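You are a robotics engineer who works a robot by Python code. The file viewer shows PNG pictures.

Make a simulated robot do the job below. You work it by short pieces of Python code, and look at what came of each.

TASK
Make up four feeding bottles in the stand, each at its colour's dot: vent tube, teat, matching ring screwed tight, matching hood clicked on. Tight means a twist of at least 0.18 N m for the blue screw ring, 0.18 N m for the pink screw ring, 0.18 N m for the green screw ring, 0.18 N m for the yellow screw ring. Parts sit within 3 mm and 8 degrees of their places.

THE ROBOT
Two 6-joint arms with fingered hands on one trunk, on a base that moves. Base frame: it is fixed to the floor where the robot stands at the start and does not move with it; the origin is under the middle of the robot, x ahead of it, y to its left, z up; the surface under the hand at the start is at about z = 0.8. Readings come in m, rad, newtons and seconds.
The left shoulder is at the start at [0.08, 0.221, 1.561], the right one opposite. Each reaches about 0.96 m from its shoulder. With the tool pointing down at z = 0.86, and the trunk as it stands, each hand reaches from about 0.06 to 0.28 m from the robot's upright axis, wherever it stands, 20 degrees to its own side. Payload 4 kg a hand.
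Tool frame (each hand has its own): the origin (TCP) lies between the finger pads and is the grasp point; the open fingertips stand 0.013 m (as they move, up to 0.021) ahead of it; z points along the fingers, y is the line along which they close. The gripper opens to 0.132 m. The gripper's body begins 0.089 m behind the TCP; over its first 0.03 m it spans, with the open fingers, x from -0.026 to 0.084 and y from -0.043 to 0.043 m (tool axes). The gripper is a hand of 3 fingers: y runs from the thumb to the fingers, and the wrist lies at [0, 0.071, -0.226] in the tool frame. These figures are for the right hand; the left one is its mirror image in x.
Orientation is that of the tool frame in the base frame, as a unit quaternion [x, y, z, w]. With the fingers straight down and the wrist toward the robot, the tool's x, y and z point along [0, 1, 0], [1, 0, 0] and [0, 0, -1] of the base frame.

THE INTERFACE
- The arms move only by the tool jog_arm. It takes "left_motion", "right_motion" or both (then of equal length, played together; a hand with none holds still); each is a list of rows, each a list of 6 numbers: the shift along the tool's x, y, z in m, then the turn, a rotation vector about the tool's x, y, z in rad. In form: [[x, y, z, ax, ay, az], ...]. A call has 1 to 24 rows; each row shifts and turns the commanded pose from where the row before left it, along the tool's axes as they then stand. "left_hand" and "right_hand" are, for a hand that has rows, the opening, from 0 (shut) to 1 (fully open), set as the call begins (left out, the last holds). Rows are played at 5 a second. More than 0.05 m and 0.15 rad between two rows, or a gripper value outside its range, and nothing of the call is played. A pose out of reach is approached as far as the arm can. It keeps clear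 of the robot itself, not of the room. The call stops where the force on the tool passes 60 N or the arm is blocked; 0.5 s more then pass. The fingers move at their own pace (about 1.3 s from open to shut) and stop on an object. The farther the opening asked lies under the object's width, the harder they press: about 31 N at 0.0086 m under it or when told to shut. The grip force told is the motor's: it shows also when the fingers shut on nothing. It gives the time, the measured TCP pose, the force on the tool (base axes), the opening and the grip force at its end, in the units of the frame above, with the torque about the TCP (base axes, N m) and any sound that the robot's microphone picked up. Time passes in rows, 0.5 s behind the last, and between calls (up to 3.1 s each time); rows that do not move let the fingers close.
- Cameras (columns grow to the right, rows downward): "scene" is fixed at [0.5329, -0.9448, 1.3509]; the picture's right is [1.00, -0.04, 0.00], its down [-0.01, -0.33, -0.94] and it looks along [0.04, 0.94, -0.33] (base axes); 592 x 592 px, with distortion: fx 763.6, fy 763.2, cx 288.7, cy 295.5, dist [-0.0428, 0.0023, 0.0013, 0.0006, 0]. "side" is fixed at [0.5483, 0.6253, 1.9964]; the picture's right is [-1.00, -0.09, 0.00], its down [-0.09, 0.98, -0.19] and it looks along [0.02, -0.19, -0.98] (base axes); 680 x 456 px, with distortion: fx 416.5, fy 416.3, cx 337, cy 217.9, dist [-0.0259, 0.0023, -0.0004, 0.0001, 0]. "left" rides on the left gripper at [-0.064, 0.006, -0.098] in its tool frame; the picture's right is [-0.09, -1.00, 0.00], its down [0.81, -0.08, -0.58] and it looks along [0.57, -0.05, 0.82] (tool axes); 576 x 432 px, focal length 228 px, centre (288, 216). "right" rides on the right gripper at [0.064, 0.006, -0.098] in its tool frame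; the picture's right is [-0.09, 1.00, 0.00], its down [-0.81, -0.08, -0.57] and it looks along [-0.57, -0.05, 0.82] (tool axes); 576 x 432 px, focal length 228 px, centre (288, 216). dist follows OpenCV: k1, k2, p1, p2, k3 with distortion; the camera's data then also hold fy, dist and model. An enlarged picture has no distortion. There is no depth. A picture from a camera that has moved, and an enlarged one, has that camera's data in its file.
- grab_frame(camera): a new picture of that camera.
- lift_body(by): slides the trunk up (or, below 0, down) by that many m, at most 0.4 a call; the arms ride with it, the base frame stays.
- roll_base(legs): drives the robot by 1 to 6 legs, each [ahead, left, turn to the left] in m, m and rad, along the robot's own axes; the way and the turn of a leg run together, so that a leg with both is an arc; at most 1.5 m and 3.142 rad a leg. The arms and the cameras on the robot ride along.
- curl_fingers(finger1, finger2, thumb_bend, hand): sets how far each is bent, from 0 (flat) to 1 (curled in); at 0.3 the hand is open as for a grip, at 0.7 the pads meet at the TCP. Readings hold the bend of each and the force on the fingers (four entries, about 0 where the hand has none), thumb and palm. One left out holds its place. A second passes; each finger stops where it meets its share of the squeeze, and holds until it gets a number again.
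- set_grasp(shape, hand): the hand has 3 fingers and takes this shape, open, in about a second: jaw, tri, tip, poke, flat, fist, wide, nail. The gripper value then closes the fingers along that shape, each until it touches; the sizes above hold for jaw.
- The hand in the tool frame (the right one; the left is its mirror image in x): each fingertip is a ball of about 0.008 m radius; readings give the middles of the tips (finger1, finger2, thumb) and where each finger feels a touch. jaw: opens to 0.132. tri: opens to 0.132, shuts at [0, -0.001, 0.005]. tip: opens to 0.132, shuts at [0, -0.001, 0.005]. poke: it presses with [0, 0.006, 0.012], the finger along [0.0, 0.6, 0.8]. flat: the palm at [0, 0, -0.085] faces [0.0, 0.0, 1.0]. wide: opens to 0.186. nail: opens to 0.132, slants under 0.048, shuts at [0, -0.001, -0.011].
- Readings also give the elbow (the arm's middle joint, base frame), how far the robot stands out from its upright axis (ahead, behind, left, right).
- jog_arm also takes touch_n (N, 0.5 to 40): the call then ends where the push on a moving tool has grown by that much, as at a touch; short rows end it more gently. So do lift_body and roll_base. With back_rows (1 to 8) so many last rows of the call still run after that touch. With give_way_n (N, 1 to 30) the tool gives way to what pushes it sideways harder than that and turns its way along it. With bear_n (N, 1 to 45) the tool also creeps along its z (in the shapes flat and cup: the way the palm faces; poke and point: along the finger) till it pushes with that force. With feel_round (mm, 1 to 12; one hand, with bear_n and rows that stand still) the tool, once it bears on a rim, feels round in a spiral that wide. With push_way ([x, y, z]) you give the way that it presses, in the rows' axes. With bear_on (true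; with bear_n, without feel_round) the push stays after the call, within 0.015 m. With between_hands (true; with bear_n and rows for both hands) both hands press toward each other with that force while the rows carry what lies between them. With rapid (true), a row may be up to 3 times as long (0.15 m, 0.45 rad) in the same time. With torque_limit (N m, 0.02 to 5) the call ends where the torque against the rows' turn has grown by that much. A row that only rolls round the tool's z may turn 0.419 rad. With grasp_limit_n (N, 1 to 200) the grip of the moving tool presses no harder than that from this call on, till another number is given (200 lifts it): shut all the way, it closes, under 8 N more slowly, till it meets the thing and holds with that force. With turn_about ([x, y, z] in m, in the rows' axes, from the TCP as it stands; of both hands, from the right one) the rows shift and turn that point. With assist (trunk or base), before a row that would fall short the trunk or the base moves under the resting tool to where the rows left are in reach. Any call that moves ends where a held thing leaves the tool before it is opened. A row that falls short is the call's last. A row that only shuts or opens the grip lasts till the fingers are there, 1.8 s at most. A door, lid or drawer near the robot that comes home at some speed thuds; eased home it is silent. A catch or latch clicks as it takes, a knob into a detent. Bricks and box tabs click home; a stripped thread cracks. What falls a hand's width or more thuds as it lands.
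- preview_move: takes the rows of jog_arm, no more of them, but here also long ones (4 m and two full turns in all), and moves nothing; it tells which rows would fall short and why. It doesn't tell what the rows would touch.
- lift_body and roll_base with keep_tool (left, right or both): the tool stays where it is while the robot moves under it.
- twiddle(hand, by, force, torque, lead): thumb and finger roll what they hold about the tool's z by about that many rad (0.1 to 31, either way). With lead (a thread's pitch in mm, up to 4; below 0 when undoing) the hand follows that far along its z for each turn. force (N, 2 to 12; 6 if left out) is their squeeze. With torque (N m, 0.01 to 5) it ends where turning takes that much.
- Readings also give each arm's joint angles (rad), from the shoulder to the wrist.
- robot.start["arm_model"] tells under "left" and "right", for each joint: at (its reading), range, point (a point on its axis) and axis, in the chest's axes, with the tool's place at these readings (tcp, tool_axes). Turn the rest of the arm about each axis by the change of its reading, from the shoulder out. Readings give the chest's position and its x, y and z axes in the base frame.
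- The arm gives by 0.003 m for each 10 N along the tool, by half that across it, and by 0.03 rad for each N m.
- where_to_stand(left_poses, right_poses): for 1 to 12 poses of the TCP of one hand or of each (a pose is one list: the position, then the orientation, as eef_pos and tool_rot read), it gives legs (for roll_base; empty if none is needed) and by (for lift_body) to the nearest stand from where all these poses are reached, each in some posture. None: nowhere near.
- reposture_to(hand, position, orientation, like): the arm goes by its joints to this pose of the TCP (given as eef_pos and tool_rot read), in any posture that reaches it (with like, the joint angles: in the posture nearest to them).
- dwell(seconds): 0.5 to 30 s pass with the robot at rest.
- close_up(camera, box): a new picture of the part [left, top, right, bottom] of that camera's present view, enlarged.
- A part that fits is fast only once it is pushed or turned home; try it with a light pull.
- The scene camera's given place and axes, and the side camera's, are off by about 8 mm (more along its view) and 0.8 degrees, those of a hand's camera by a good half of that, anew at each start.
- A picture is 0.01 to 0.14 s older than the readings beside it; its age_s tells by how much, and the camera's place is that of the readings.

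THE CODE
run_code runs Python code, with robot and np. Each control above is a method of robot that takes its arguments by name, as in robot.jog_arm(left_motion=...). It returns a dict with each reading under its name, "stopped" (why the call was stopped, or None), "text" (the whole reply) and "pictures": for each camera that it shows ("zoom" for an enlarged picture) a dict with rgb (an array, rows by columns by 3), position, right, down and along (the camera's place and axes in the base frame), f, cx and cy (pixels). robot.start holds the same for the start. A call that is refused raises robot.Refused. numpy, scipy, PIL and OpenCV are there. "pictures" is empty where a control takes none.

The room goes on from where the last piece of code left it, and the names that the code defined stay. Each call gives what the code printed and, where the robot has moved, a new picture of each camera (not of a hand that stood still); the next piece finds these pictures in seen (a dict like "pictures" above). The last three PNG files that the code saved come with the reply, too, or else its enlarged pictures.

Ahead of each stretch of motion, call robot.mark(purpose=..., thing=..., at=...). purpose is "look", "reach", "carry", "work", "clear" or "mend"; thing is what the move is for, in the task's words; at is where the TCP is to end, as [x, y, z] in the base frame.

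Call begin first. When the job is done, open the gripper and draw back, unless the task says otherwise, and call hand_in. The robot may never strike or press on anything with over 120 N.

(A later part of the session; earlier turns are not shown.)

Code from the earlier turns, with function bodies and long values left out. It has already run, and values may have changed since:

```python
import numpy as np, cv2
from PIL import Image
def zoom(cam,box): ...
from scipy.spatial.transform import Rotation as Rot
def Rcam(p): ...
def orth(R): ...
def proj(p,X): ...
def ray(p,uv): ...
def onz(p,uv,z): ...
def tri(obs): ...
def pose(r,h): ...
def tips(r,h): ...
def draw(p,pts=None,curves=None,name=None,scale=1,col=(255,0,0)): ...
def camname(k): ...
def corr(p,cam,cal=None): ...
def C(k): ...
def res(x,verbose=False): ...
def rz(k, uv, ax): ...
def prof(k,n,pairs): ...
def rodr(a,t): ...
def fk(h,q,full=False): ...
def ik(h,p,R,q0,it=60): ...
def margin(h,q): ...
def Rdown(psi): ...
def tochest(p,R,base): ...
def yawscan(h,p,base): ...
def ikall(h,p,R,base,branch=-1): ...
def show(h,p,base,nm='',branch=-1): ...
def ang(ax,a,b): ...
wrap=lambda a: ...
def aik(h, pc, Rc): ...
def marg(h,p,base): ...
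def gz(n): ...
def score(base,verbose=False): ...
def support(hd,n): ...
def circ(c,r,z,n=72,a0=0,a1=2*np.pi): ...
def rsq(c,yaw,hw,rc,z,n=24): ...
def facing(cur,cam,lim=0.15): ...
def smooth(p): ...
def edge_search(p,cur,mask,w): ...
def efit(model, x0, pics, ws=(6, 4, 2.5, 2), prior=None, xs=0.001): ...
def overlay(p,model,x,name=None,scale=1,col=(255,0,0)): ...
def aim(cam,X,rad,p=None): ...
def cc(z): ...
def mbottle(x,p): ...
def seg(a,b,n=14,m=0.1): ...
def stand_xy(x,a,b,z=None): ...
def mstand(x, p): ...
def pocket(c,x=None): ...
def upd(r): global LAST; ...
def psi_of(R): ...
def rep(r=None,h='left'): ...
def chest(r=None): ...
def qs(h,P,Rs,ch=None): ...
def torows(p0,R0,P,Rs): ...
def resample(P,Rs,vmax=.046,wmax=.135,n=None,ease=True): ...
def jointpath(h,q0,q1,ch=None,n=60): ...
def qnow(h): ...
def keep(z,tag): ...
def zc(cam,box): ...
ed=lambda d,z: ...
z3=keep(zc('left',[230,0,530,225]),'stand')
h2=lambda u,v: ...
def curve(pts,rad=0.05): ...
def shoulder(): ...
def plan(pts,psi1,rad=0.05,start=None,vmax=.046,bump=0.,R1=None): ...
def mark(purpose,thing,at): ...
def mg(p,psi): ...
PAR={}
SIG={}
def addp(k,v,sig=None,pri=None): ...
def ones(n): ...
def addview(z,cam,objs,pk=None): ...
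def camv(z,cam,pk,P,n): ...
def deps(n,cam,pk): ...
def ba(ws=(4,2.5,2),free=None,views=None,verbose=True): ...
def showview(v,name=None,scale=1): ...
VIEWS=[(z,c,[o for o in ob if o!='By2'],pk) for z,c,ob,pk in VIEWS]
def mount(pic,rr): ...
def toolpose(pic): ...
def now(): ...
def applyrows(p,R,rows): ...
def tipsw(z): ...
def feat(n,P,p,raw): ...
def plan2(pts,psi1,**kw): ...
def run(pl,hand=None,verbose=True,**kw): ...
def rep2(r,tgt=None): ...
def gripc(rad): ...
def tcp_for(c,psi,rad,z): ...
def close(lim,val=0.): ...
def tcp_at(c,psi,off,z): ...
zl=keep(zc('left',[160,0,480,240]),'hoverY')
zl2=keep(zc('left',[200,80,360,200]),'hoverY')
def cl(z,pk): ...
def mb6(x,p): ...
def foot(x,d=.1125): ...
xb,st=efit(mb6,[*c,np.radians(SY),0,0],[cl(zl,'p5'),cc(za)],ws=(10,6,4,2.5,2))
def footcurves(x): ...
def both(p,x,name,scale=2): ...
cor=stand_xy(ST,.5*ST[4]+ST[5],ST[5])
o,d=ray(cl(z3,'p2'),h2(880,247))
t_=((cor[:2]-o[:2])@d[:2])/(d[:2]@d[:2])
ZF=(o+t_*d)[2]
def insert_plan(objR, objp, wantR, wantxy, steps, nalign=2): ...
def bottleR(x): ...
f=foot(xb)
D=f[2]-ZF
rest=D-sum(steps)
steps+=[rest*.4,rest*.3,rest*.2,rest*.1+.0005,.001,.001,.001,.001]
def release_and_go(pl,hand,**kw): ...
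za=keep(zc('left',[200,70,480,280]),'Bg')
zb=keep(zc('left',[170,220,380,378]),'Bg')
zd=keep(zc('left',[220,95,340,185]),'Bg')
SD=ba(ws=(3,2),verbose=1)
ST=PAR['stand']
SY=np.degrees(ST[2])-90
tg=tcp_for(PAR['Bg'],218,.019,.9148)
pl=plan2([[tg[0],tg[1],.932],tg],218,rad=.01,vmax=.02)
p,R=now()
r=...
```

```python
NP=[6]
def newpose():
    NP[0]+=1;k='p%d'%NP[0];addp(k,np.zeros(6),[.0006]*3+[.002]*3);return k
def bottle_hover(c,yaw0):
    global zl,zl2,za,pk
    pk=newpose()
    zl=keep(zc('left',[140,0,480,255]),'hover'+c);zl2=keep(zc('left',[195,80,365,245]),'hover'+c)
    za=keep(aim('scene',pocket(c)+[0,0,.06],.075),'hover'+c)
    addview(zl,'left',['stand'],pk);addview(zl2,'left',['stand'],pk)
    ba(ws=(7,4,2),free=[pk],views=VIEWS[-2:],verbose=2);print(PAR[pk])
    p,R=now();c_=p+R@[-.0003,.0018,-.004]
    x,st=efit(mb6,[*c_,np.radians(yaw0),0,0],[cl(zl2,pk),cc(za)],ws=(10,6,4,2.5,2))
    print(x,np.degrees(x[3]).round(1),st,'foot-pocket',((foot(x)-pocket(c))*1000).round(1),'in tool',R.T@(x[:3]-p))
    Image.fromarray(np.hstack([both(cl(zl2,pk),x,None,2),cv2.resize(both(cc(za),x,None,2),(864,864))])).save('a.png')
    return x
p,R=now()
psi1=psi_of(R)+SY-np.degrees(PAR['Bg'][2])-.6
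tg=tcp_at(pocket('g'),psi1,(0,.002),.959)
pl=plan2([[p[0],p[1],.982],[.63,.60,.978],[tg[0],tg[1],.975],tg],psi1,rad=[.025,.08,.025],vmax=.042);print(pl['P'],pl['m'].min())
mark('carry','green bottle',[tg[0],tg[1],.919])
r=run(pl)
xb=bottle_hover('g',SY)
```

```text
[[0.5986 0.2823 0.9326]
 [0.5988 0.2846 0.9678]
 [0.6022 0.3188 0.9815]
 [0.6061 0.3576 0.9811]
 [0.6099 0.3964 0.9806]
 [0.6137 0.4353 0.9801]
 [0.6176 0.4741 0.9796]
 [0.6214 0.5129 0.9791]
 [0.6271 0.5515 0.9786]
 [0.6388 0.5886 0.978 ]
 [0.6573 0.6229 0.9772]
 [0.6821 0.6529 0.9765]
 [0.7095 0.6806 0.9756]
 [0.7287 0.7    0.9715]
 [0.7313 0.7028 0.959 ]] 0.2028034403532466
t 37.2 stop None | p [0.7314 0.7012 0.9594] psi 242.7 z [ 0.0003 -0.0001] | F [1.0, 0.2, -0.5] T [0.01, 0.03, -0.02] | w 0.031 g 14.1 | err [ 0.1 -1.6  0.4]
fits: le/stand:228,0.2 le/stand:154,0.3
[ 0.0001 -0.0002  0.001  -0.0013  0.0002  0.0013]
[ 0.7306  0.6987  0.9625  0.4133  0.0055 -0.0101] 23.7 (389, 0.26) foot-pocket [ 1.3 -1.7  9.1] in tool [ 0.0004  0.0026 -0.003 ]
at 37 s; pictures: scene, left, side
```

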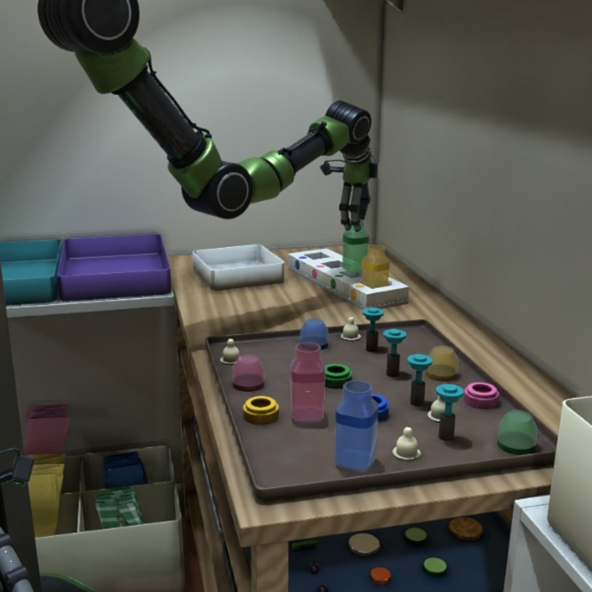

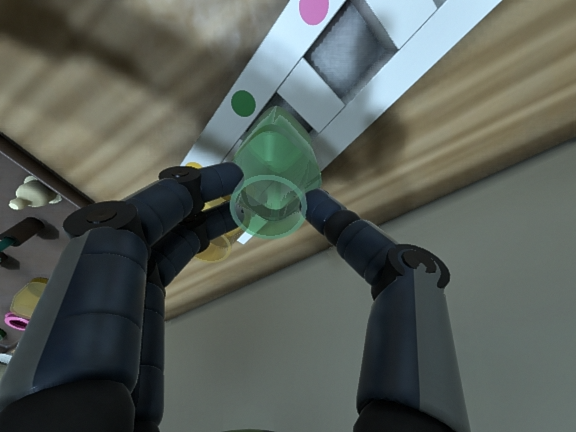

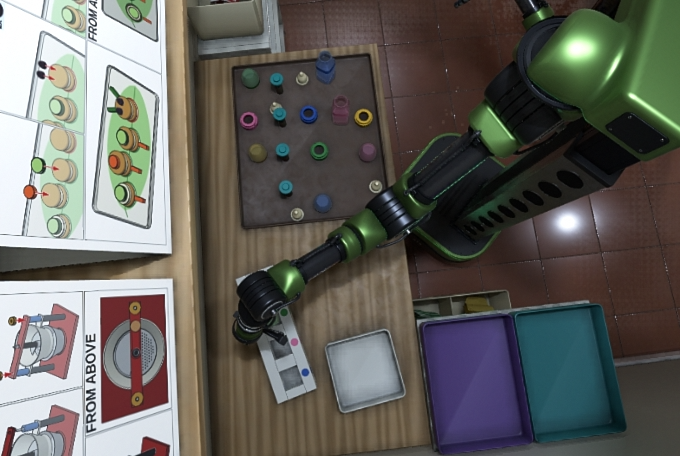

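View /workdir/runs/start0/a.png

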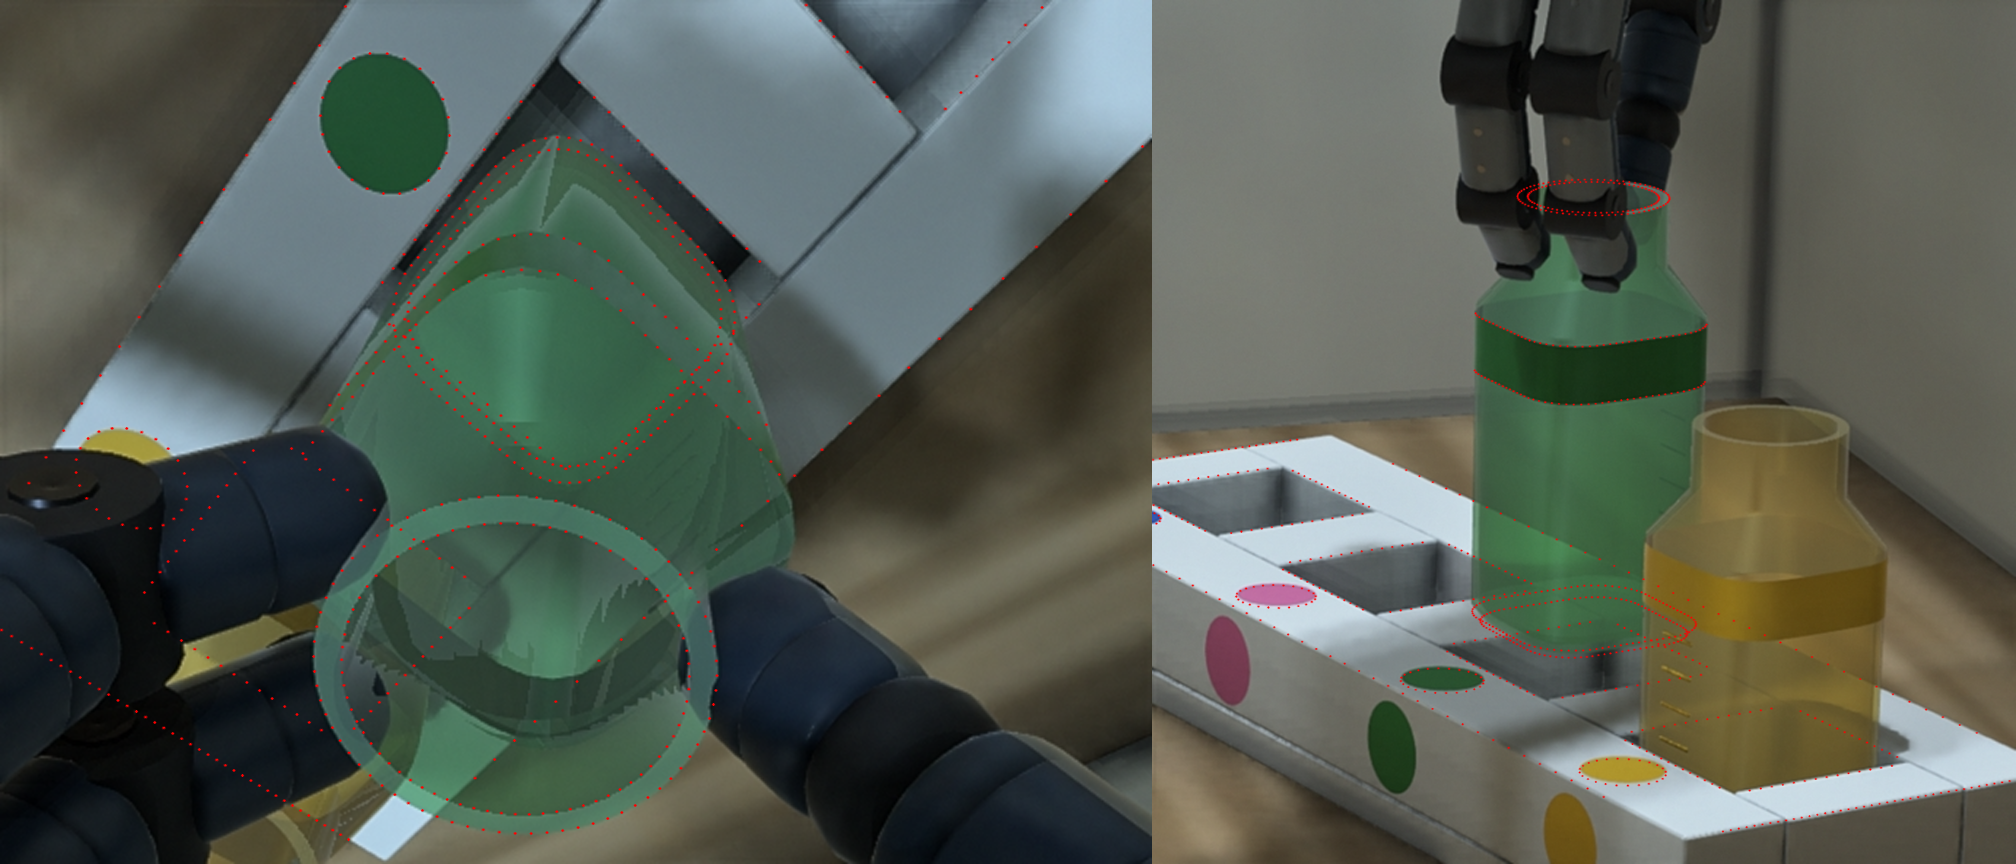

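```python
def bottle_in(c,xb):
    f=foot(xb);D=f[2]-.8105
    steps=[.0025,.0025,.003,.003]+[.005]*4;rest=D-sum(steps);steps+=[rest*.5,rest*.3,rest*.2,.001,.001,.001,.001]
    pl=insert_plan(bottleR(xb),f,rodr([0,0,1],np.radians(SY)),pocket(c),steps)
    z0=now()[0][2];r=run(pl,touch_n=3);print('sunk',z0-now()[0][2],'of',D);return z0-now()[0][2]-D
e=bottle_in('g',xb)
Bp=PAR['Bp']
for psi in (170,175,180,185,190,195,200,205): print(psi,mg([*Bp[:2],.915],psi),mg([*Bp[:2],.97],psi),mg([*pocket('p')[:2],.975],psi+114.5),mg([*pocket('p')[:2],.918],psi+114.5))
```

```text
t 40.7 stop stopped in row 15 (left hand): the force on the tool changed by as much as was asked; the commanded pose now lies on the row's line, as far along as the tool got | p [0.7322 0.7043 0.9184] psi 245.3 z [-0.0101 -0.0044] | F [0.7, -0.5, 1.9] T [-0.01, 0.01, 0.0] | w 0.0314 g 14.5 | err [1.1 0.8 2.4]
   > stopped in row 15 (left hand): the force on the tool changed by as much as was asked; the commanded pose now lies on the row's line, as far along as the tool got
sunk 0.041040067529573454 of 0.03946092026274872
170 (0.24, 5) (0.19, 5) (0.51, 4) (0.51, 0)
175 (0.33, 5) (0.27, 5) (0.47, 4) (0.52, 0)
180 (0.41, 5) (0.31, 2) (0.43, 4) (0.52, 0)
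185 (0.42, 2) (0.32, 2) (0.39, 4) (0.51, 4)
190 (0.43, 2) (0.3, 4) (0.35, 4) (0.47, 4)
195 (0.41, 4) (0.26, 4) (0.31, 4) (0.43, 4)
200 (0.36, 4) (0.22, 4) (0.27, 4) (0.4, 4)
205 (0.31, 4) (0.18, 4) (0.24, 4) (0.37, 4)
at 41 s; pictures: scene, left, side
```

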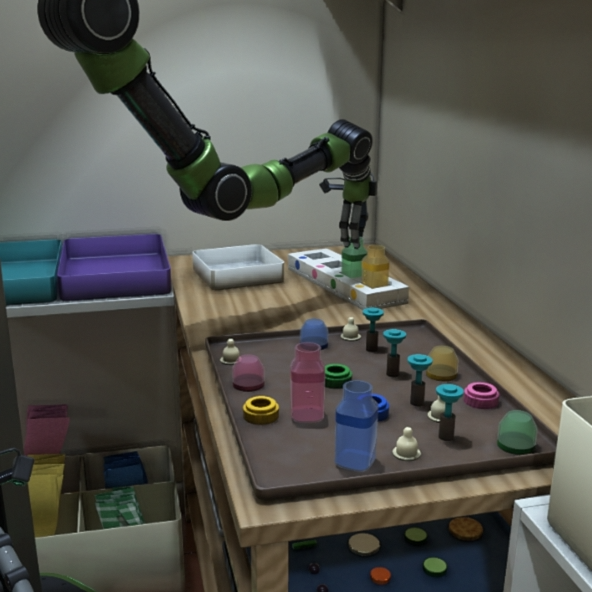

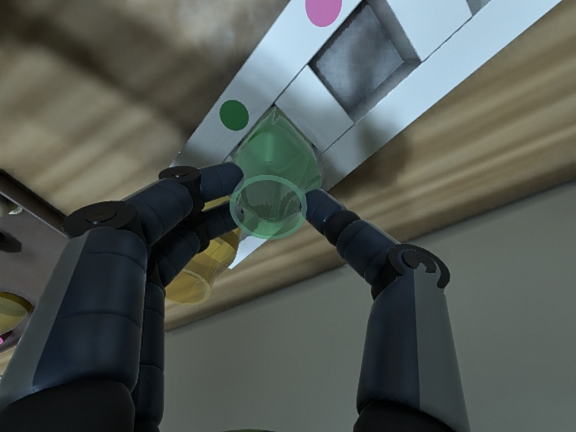

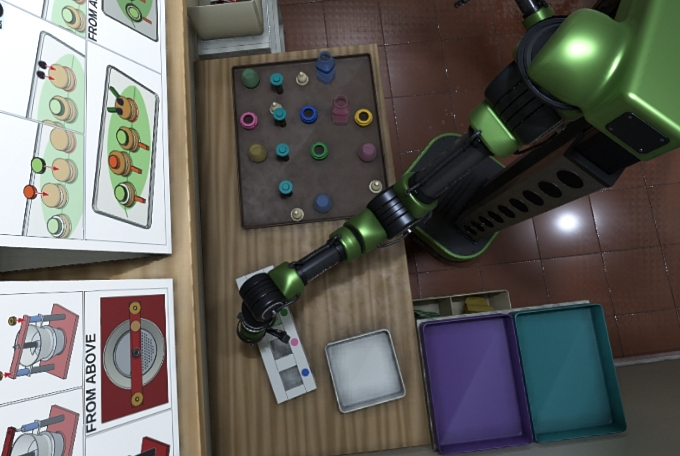

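```python
def intool(pic,uv,xplane):
    p,R=toolpose(pic);o,d=ray(corr(pic,'left'),uv);o=R.T@(o-p);d=R.T@d;return o+d*(xplane-o[0])/d[0]
pic=seen['left']
print('w32 distal',intool(pic,(178,175),-.022),'mid',intool(pic,(100,217),-.023),'thumb mid',intool(pic,(415,260),-.012),'thumb distal',intool(pic,(345,226),0))
print('w59 distal',intool(pic,(147,174),-.022),'mid',intool(pic,(65,219),-.023),'thumb mid',intool(pic,(440,272),-.012),'thumb distal',intool(pic,(370,229),0))
print('w132 distal',intool(pic,(89,170),-.022),'mid',intool(pic,(50,228),-.023),'thumb mid',intool(pic,(450,280),-.012))
for psi in (212,216,220,224): print(psi,mg([*Bp[:2],.915],psi),mg([*Bp[:2],.965],psi),mg([*pocket('p')[:2],.965],psi+24.5),mg([*pocket('p')[:2],.918],psi+24.5))
for psi in (200,205,210,215): print(psi,mg([*PAR['Bb'][:2],.915],psi),mg([*PAR['Bb'][:2],.965],psi),mg([*pocket('b')[:2],.965],psi+52.5),mg([*pocket('b')[:2],.918],psi+52.5))
```

```text
w32 distal [-0.022   0.0374 -0.0173] mid [-0.023   0.0463 -0.0475] thumb mid [-0.012  -0.0481 -0.0445] thumb distal [ 0.     -0.0341 -0.0124]
w59 distal [-0.022   0.0483 -0.0186] mid [-0.023   0.0539 -0.0494] thumb mid [-0.012  -0.0541 -0.0492] thumb distal [ 0.     -0.046  -0.0133]
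w132 distal [-0.022   0.0686 -0.0193] mid [-0.023   0.0545 -0.0532] thumb mid [-0.012  -0.0556 -0.0522]
212 (0.24, 4) (0.13, 4) (0.02, 5) (0.03, 5)
216 (0.2, 4) (0.09, 4) (0.09, 5) (0.11, 5)
220 (0.16, 4) (0.05, 4) (0.17, 5) (0.2, 5)
224 (0.12, 4) (0.01, 4) (0.25, 5) (0.28, 5)
200 (0.36, 4) (0.25, 4) (0.22, 5) (0.26, 5)
205 (0.31, 4) (0.21, 4) (0.32, 5) (0.35, 0)
210 (0.27, 4) (0.17, 4) (0.36, 0) (0.36, 0)
215 (0.22, 4) (0.12, 4) (0.37, 0) (0.37, 0)
at 41 s; pictures: none, as the robot has not moved
```

```python
def check_pick(n,rad=.035,z=.9,tol=.004):
    # refit one part from the hand camera at the hover; returns its place in the arm's present reckoning
    global zl
    pk=newpose();zl=keep(aim('left',[*PAR[n][:2],z],rad,p=corr(robot.grab_frame(camera='left')['pictures']['left'],'left')),n)
    old=PAR[n].copy();v=[(zl,'left',[n],None)]
    ba(ws=(14,8,4,2),free=[n],views=v,verbose=2);new=PAR[n].copy()
    showview(v[0],'pick.png',1);PAR[n]=old
    print(n,'seen off by',((new-old)[:2]*1000).round(1))
    assert np.linalg.norm((new-old)[:2])<tol
    return new
p,R=now();tg=tcp_for(PAR['Bp'],175,.019,.945)
pl=plan2([[p[0],p[1],.972],[tg[0],tg[1],.968],tg],175,rad=[.02,.04]);print(len(pl['rows']),pl['m'])
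mark('reach','pink bottle',[tg[0],tg[1],.9145])
r=release_and_go(pl,.45)
b=check_pick('Bp')
Image.open('pick.png').save('pick1.png')
```

```text
17 [0.3196 0.2886 0.2741 0.2643 0.2576 0.2534 0.2515 0.2516 0.2534 0.2564 0.2598 0.2632 0.2584 0.2634 0.2683 0.2766 0.2928]
t 46.3 stop None | p [0.5867 0.0911 0.9451] psi 174.8 z [0.0039 0.0008] | F [0.4, -0.9, 0.5] T [0.0, -0.01, -0.02] | w 0.0585 g 0.0 | err [-5.3  0.5  0.1]
fits: le/Bp:126,0.3
Bp seen off by [ 0.2 -2. ]
at 46 s; pictures: scene, left, side, pick.png, pick1.png
```

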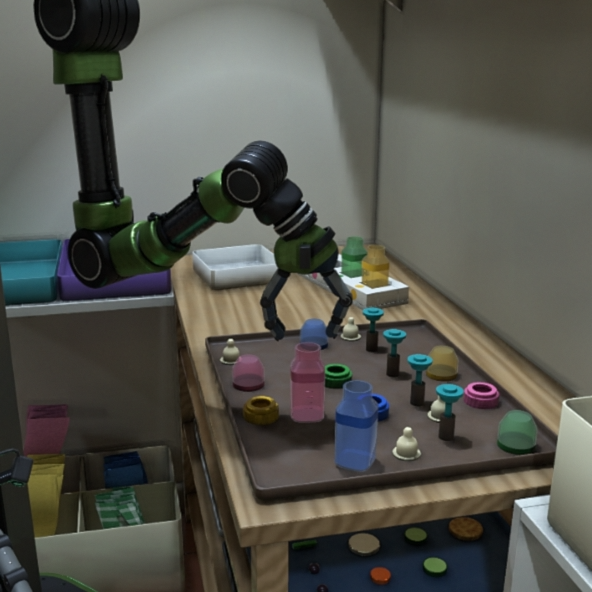

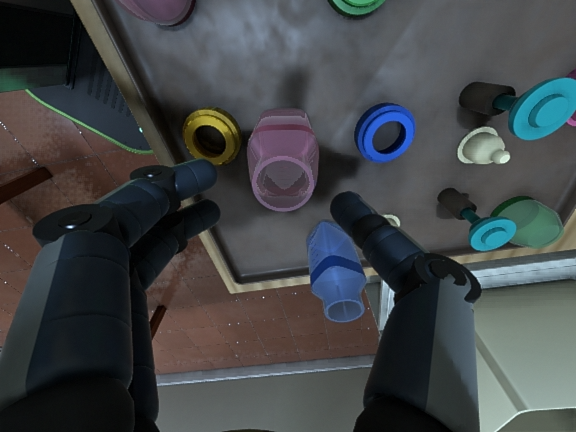

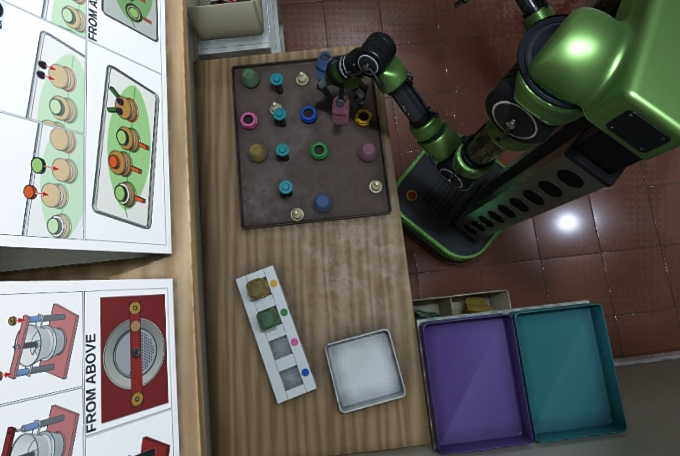

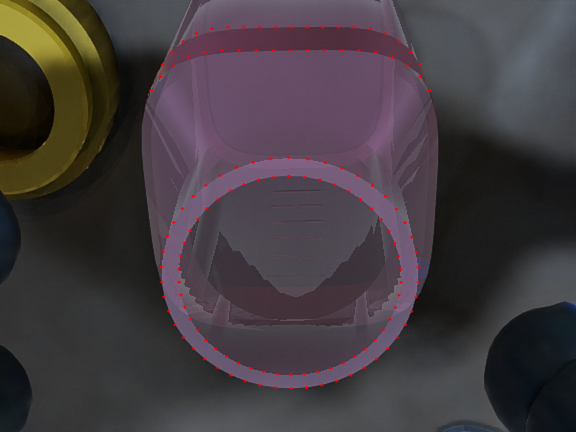

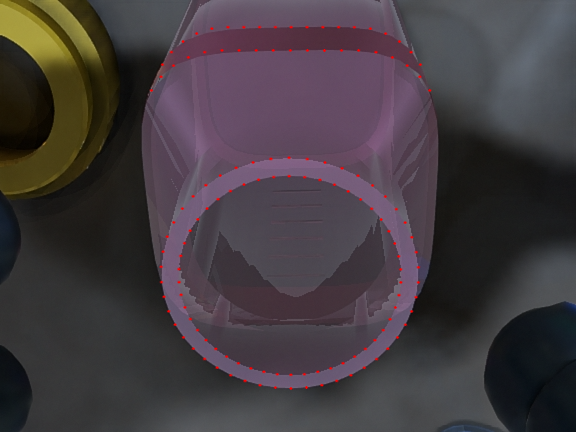

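```python
LOG=[]
def jog(**kw):
    a=now();r=upd(robot.jog_arm(**kw));b=now();LOG.append(dict(kw=kw,a=a,b=b,stop=r['stopped'],q=r['left_joint angles'],F=r['left_wrist_force']));return r
def run(pl,hand=None,verbose=True,**kw):
    assert pl['m'].min()>0.02,('margin',pl['m'],pl['j'])
    assert len(pl['rows'])<=24,len(pl['rows'])
    if hand is not None: kw['left_hand']=float(hand)
    r=jog(left_motion=pl['rows'],**kw)
    if verbose: rep2(r,pl['P'][-1])
    return r
def close(lim,val=0.):
    r=jog(left_motion=[[0]*6],left_hand=val,grasp_limit_n=lim);rep2(r);print('   tips',r['left_fingertips'],r['left_finger forces']);return r
pk='p%d'%NP[0]
za=keep(zc('left',[170,80,430,275]),'Bp');zb=keep(zc('left',[290,60,576,335]),'Bp')
addview(za,'left',['Bp','Ry','Rb'],pk);addview(zb,'left',['Bb','V1','V2','T2'],pk)
ba(ws=(8,4),free=[pk],views=VIEWS[-2:],verbose=2);print(PAR[pk])
SD=ba(ws=(3,2),verbose=1);ST=PAR['stand'];SY=np.degrees(ST[2])-90
for k in ['left','stand','Bp','Bb','B',pk]: print(k,PAR[k],(SD[k]*1000).round(1))
b=check_pick('Bp')
tg=tcp_for(b,175,.019,.9148)
pl=plan2([[tg[0],tg[1],.932],tg],175,rad=.01,vmax=.02)
r=run(pl)
p,R=now()
if np.linalg.norm(p-tg)<.0035: r=close(14)
```

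```text
fits: le/Bp:128,0.2 le/Ry:114,0.4 le/Rb:115,0.3 le/Bb:152,0.3 le/V1:63,0.2 le/V2:59,0.2 le/T2:43,0.2
[-0.0003 -0.0012 -0.0012  0.0024  0.0012  0.0005]
fits: le/tips:86,0.7 le/tips:77,0.7
left [ 0.0062  0.0007  0.0009 -0.003   0.0063 -0.0007] [0.2 0.2 0.5 0.9 0.9 1.1]
stand [0.7116 0.7388 2.0275 0.8409 0.0839 0.0261 0.1749 0.0549 0.0404] [0.5 0.4 1.1 0.6 0.1 0.  0.2 0.1 0.1]
Bp [0.5907 0.0898 0.0302] [0.4 0.5 9.9]
Bb [ 0.6483 -0.0439 -0.4598] [ 0.5  0.6 12.3]
B [0.019  0.0164 0.9184 0.0251 0.0142 0.8874 0.8725] [0.  0.  0.5 0.1 0.2 0.5 0.5]
p8 [-0.0001 -0.0005 -0.0008  0.0017  0.0005  0.0004] [0.4 0.4 0.3 1.1 1.1 0.9]
fits: le/Bp:128,0.3
Bp seen off by [ 0.1 -1.1]
t 47.5 stop None | p [0.5929 0.0899 0.9155] psi 174.7 z [0.0032 0.0014] | F [0.4, 0.5, 0.4] T [0.0, 0.01, -0.01] | w 0.0585 g 0.0 | err [0.7 1.3 0.7]
t 49.4 stop None | p [0.5933 0.0895 0.9136] psi 174.8 z [-0.0055  0.0033] | F [0.2, 0.8, -0.2] T [0.04, -0.01, -0.01] | w 0.0302 g 14.0 
   tips [[-0.012, 0.0232, 0.0054], [0.0125, 0.0238, 0.0049], [0.0006, -0.0232, 0.0029]] [6.8, 6.5, 0.1, 0.1, 13.5, 0.0]
at 49 s; pictures: scene, left, side, pick.png
```

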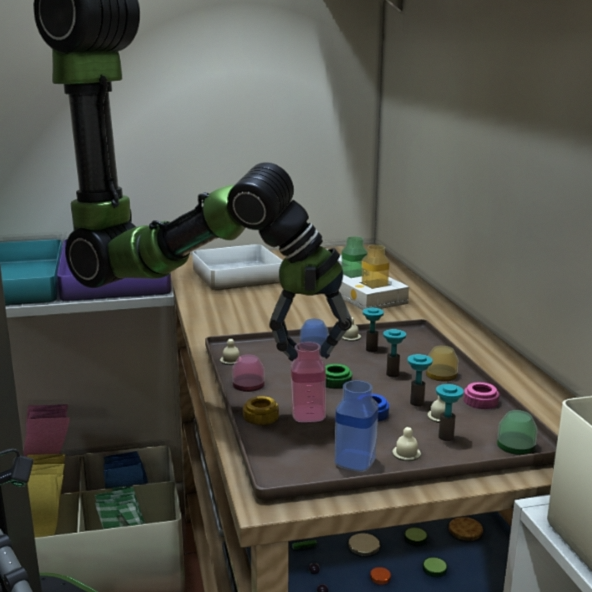

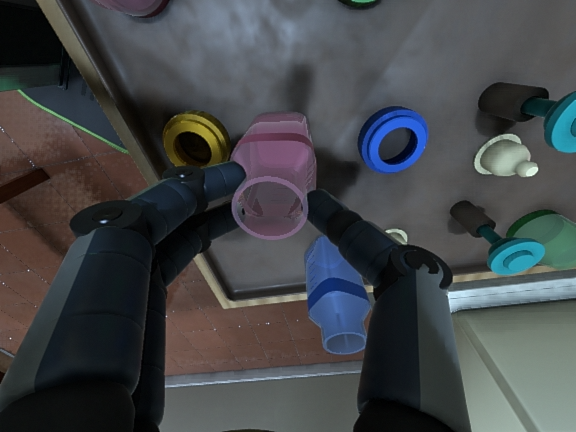

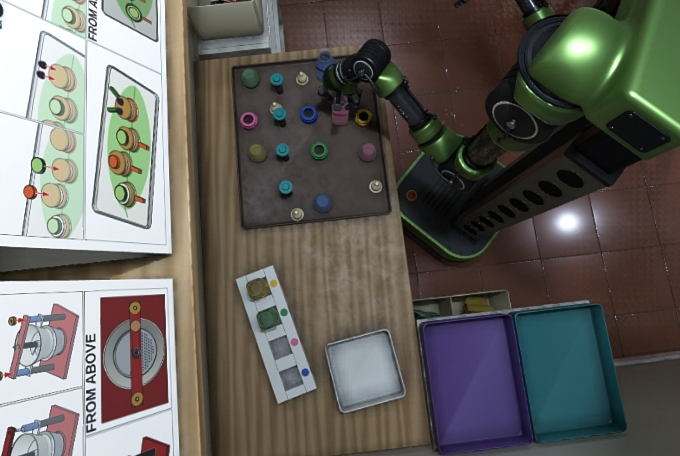

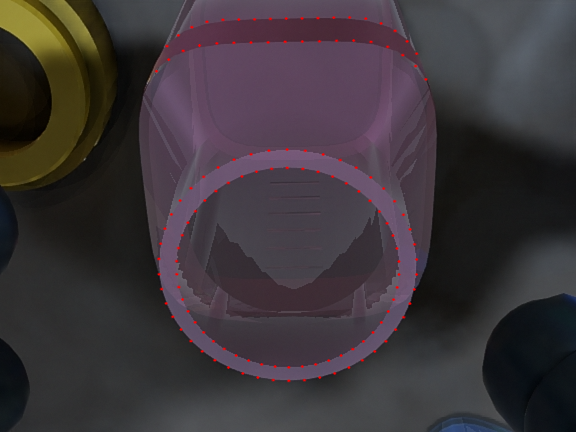

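```python
p,R=now()
psi1=psi_of(R)+SY-np.degrees(PAR['Bp'][2])+90
tg=tcp_at(pocket('p'),psi1,(0,.0015),.958)
pl=plan2([[p[0],p[1],.98],[.60,.67,.978],[tg[0],tg[1],.975],tg],psi1,rad=[.025,.08,.025],vmax=.046);print(len(pl['P']),pl['m'].min())
mark('carry','pink bottle',[tg[0],tg[1],.919])
r=run(pl)
xb=bottle_hover('p',SY)
Image.open('a.png').resize((1512,648)).save('hov.png')
```

```text
21 0.18390749654254712
t 54.9 stop None | p [0.6917 0.7794 0.957 ] psi 289.5 z [ 0.0036 -0.0052] | F [0.3, 0.2, 0.3] T [0.02, 0.0, 0.01] | w 0.0302 g 13.6 | err [-0.9  1.5 -1. ]
fits: le/stand:304,0.3 le/stand:155,0.3
[-0.0004 -0.0001 -0.     -0.0008 -0.0004  0.0012]
[ 0.6932  0.7776  0.9606  0.4837  0.0235 -0.0011] 27.7 (373, 0.28) foot-pocket [0.2 3.8 7.2] in tool [ 0.0008  0.0022 -0.0036]
at 55 s; pictures: scene, left, side, hov.png
```

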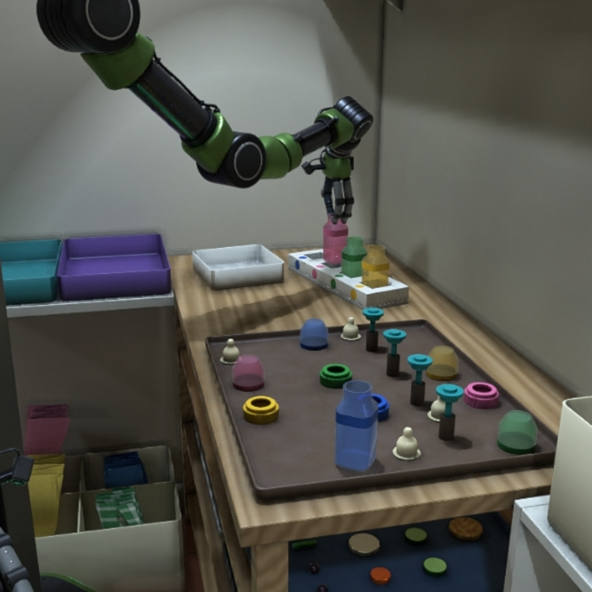

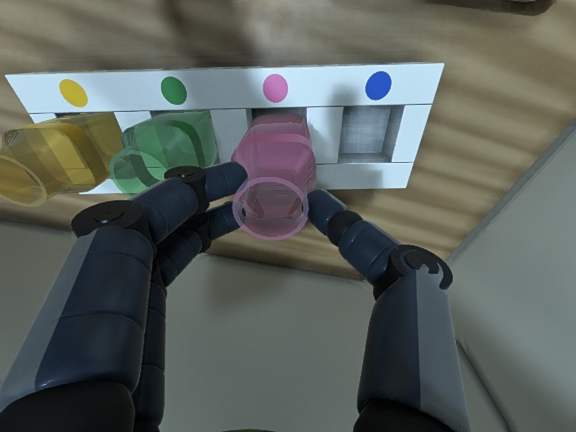

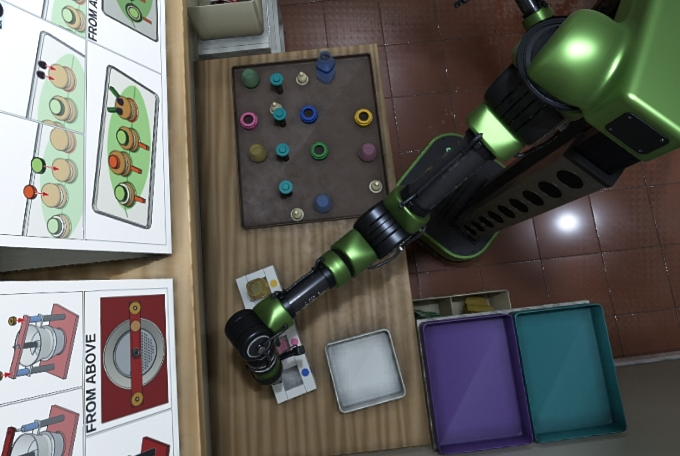

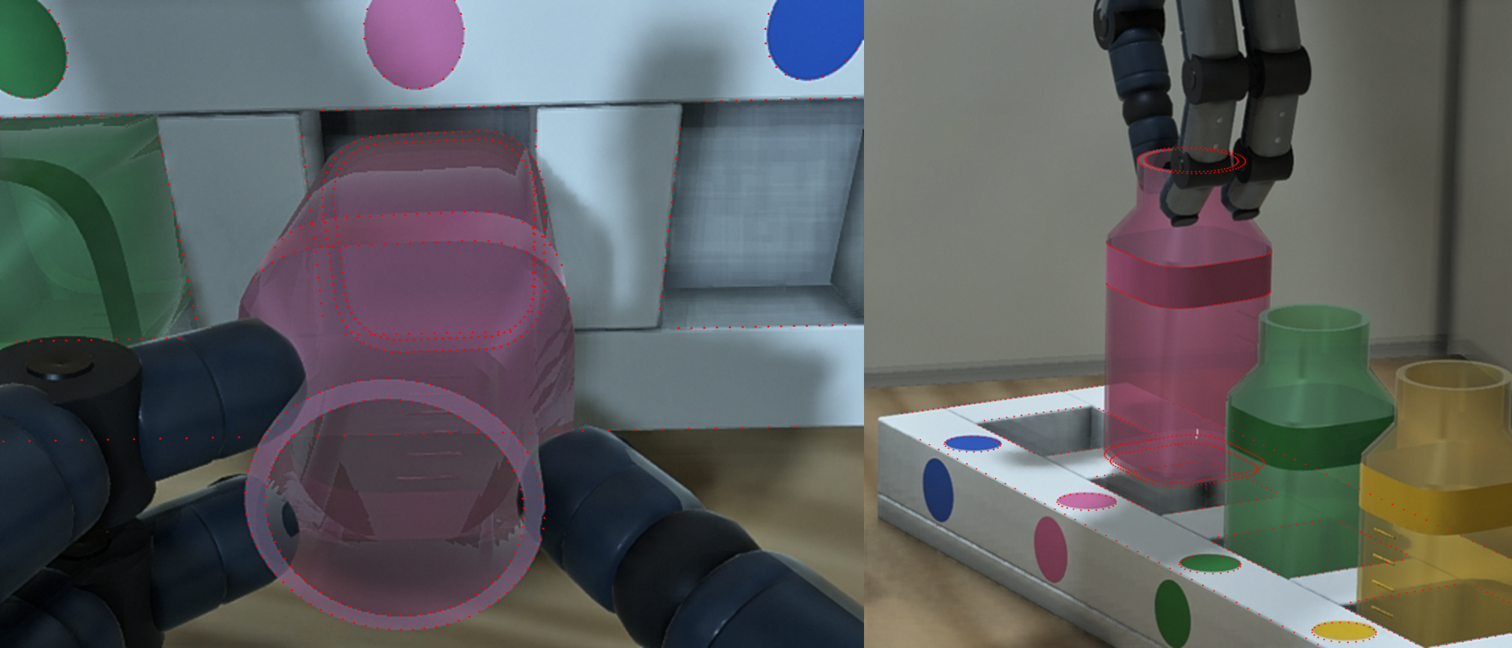

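```python
def bottle_in(c,xb):
    f=foot(xb);D=f[2]-.8098
    steps=[.0015,.002,.0025,.003]+[.005]*4;rest=D-sum(steps);steps+=[rest*.5,rest*.3,rest*.2,.001,.001,.001,.001]
    pl=insert_plan(bottleR(xb),f,rodr([0,0,1],np.radians(SY)),pocket(c),steps)
    z0=now()[0][2];r=run(pl,touch_n=3);print('sunk',z0-now()[0][2],'of',D);return z0-now()[0][2]-D
e=bottle_in('p',xb)
assert abs(e)<.003
p,R=now();tg=tcp_for(PAR['Bb'],203,.019,.945)
pl=plan2([[p[0],p[1],.972],[tg[0],tg[1],.968],tg],203,rad=[.015,.04]);print(len(pl['rows']),pl['m'].min())
mark('reach','blue bottle',[tg[0],tg[1],.9145])
r=release_and_go(pl,.42)
b=check_pick('Bb')
```

```text
t 58.1 stop stopped in row 14 (left hand): the force on the tool changed by as much as was asked; the commanded pose now lies on the row's line, as far along as the tool got | p [0.6908 0.7785 0.9198] psi 288.1 z [ 0.0023 -0.0301] | F [1.0, 0.6, 1.8] T [-0.02, 0.01, 0.01] | w 0.0303 g 14.3 | err [-0.8  0.3  5.2]
   > stopped in row 14 (left hand): the force on the tool changed by as much as was asked; the commanded pose now lies on the row's line, as far along as the tool got
sunk 0.03715818539899873 of 0.03830563689703603
21 0.13393161899278816
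t 64.5 stop None | p [ 0.6439 -0.0462  0.9443] psi 202.9 z [-0.0017  0.0003] | F [0.4, 0.8, 0.3] T [-0.02, 0.0, 0.0] | w 0.0555 g 0.0 | err [-5.7 -2.8 -0.7]
fits: le/Bb:142,0.3
Bb seen off by [-0.3 -0.4]
at 65 s; pictures: scene, left, side, pick.png
```

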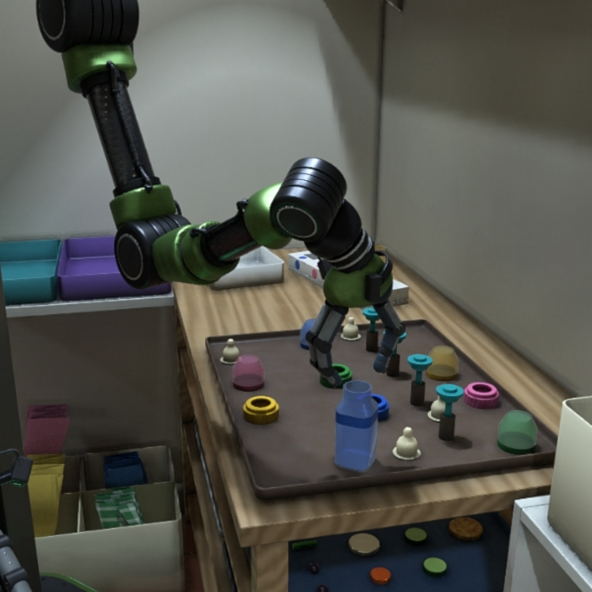

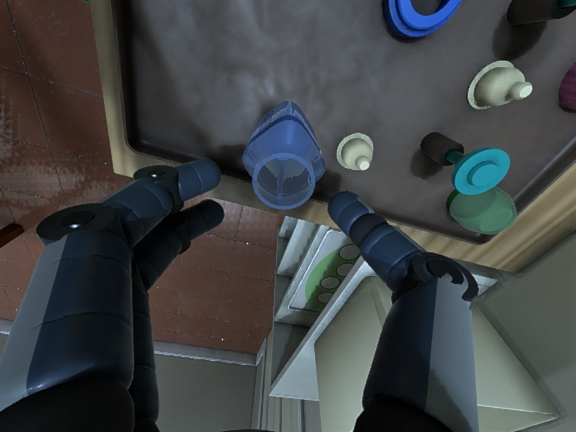

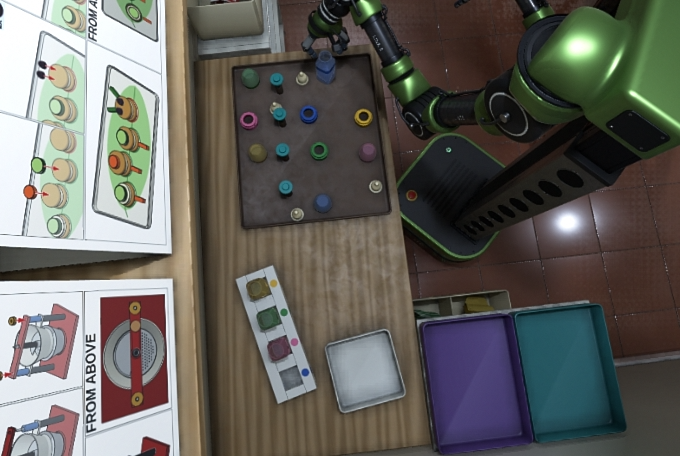

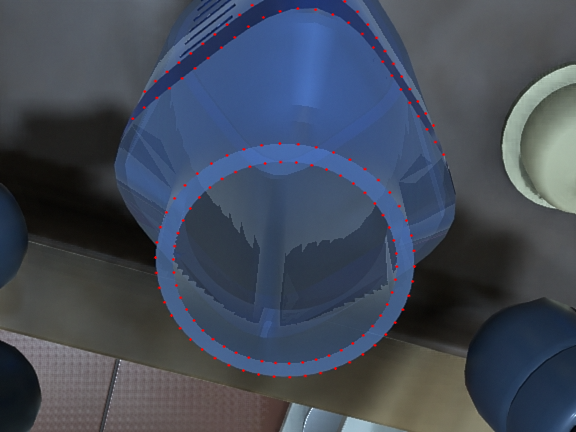

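```python
print('white tray rim',tri([(C('sc3'),(87,236)),(C('sd2'),(410,250))]))
tg=tcp_for(b,203,.019,.9148)
pl=plan2([[tg[0],tg[1],.932],tg],203,rad=.01,vmax=.02)
r=run(pl)
p,R=now()
assert np.linalg.norm(p-tg)<.0035
r=close(14)
assert .028<r['left_grip_width']<.036
p,R=now()
psi1=psi_of(R)+SY-np.degrees(PAR['Bb'][2])
tg=tcp_at(pocket('b'),psi1,(0,.002),.959)
pl=plan2([[p[0],p[1],.982],[.595,.77,.982],[tg[0],tg[1],.975],tg],psi1,rad=[.025,.06,.02],vmax=.048);print(len(pl['P']),pl['m'].min())
mark('carry','blue bottle',[tg[0],tg[1],.919])
r=run(pl)
xb=bottle_hover('b',SY)
Image.open('a.png').resize((1512,648)).save('hov.png')
```

```text
white tray rim (array([0.5714, 0.7551, 0.8495]), [0.00045637284392514957, 0.00045637284392548497])
t 65.7 stop None | p [ 0.65   -0.0434  0.9142] psi 202.8 z [-0.0021 -0.0004] | F [0.4, 0.2, -0.1] T [-0.04, -0.01, 0.02] | w 0.0555 g 0.1 | err [ 0.8  0.4 -0.6]
t 67.4 stop None | p [ 0.6502 -0.0435  0.914 ] psi 202.8 z [-0.0015 -0.001 ] | F [0.0, 0.0, -0.3] T [-0.01, -0.01, -0.01] | w 0.031 g 14.2 
   tips [[-0.0127, 0.022, 0.0051], [0.0123, 0.0223, 0.005], [-0.0003, -0.023, 0.0029]] [5.8, 6.1, 0.0, 0.0, 11.9, 0.2]
23 0.165858923744008
t 73.2 stop None | p [0.6572 0.8553 0.9597] psi 255.5 z [ 0.0012 -0.0004] | F [0.8, -0.2, -0.2] T [-0.02, 0.03, -0.03] | w 0.0306 g 14.3 | err [0.6 1.6 0.7]
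fits: le/stand:208,0.2 le/stand:172,0.3
[-0.0001  0.0003 -0.0002 -0.0012 -0.0002  0.0006]
[ 0.6566  0.8542  0.9641  0.5673 -0.0398  0.0018] 32.5 (275, 0.52) foot-pocket [ 0.4 -2.1 10.8] in tool [-0.0002  0.0012 -0.0044]
at 73 s; pictures: scene, left, side, hov.png
```

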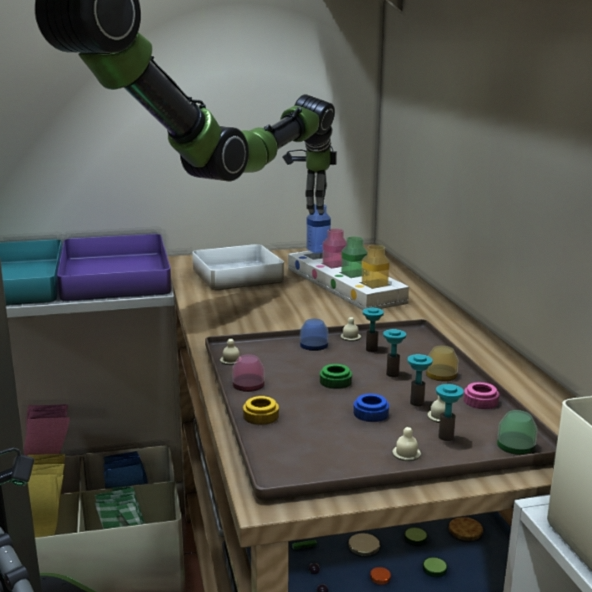

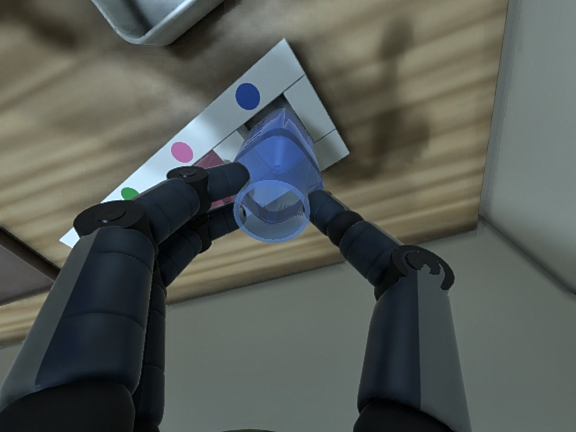

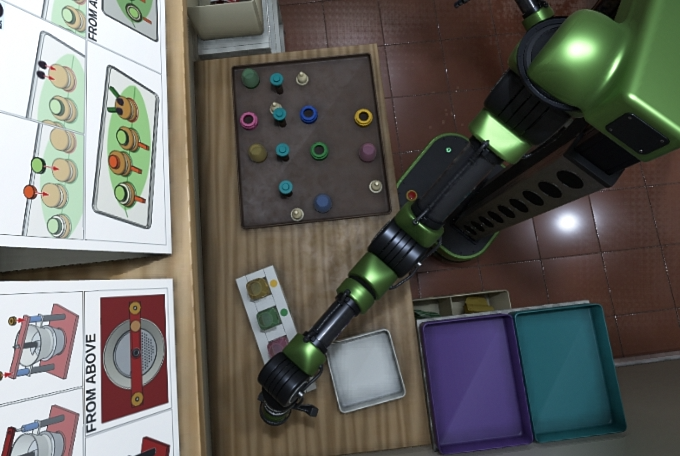

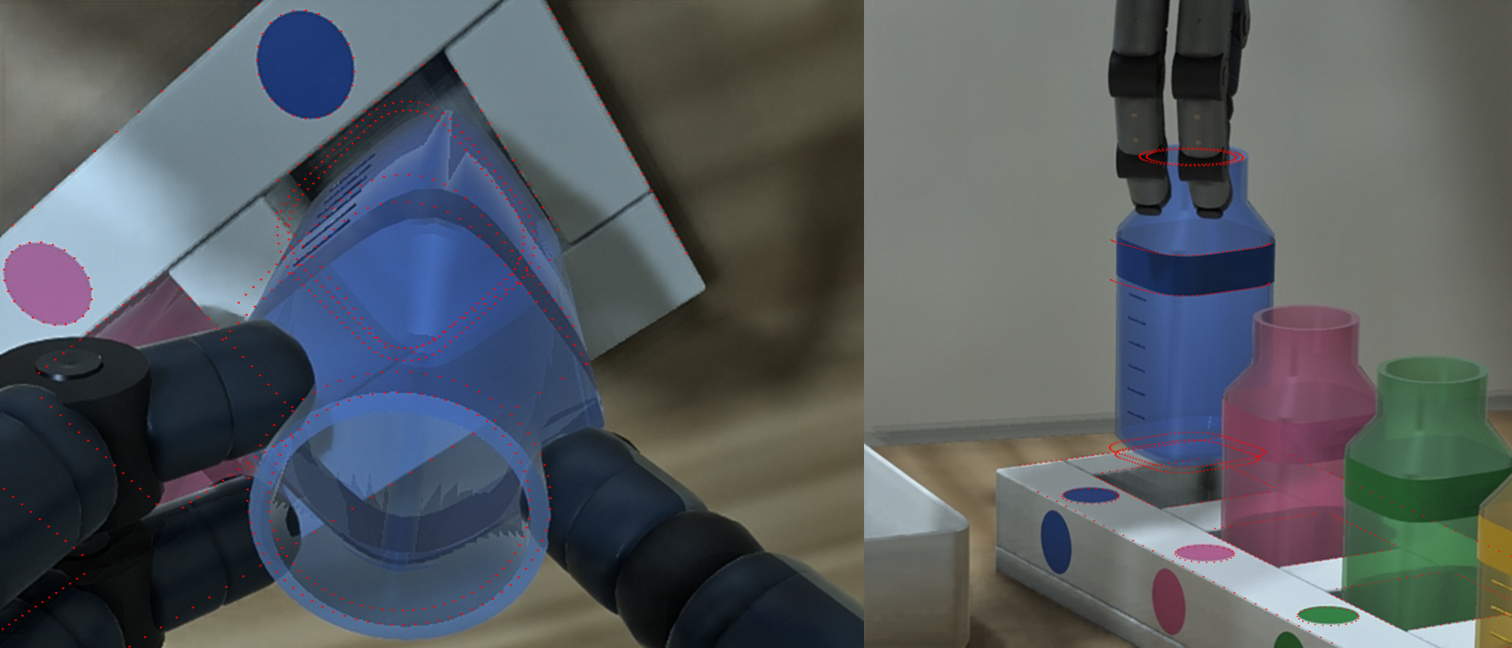

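```python
p,R=now();c_=p+R@[0,.0015,-.0045];best=[]
for tx in (0,.02,.04):
  for ty in (-.03,-.015,0):
    x,st=efit(mb6,[*c_,np.radians(SY),tx,ty],[cl(zl2,pk),cc(za)],ws=(10,6,4,2.5,2));best.append((st[1]/st[0]**2,x));print(x,st)
xb=min(best,key=lambda t:t[0])[1]
print(xb,np.degrees(xb[3]),((foot(xb)-pocket('b'))*1000).round(1))
Image.fromarray(np.hstack([both(cl(zl2,pk),xb,None,2),cv2.resize(both(cc(za),xb,None,2),(864,864))])).resize((1512,648)).save('hov.png')
```

```text
[ 0.6574  0.8552  0.964   0.5943 -0.0344 -0.0103] (276, 0.61)
[ 0.657   0.8549  0.9639  0.5957 -0.049   0.0088] (288, 0.5)
[ 0.6569  0.8547  0.9639  0.5771 -0.0493  0.0085] (284, 0.54)
[ 0.6574  0.8552  0.964   0.5905 -0.0357 -0.0107] (277, 0.65)
[ 0.6574  0.8552  0.9639  0.5959 -0.0365 -0.0077] (277, 0.56)
[ 0.657   0.8549  0.9639  0.5969 -0.0493  0.0102] (285, 0.51)
[ 0.6573  0.8557  0.9644  0.3761  0.0005 -0.0024] (302, 0.72)
[0.6575 0.8559 0.9645 0.3923 0.0018 0.0048] (300, 0.62)
[0.658  0.8562 0.9645 0.4319 0.002  0.0148] (328, 0.61)
[0.658  0.8562 0.9645 0.4319 0.002  0.0148] 24.748393428401485 [ 0.3  4.6 11.1]
at 73 s; pictures: hov.png
```

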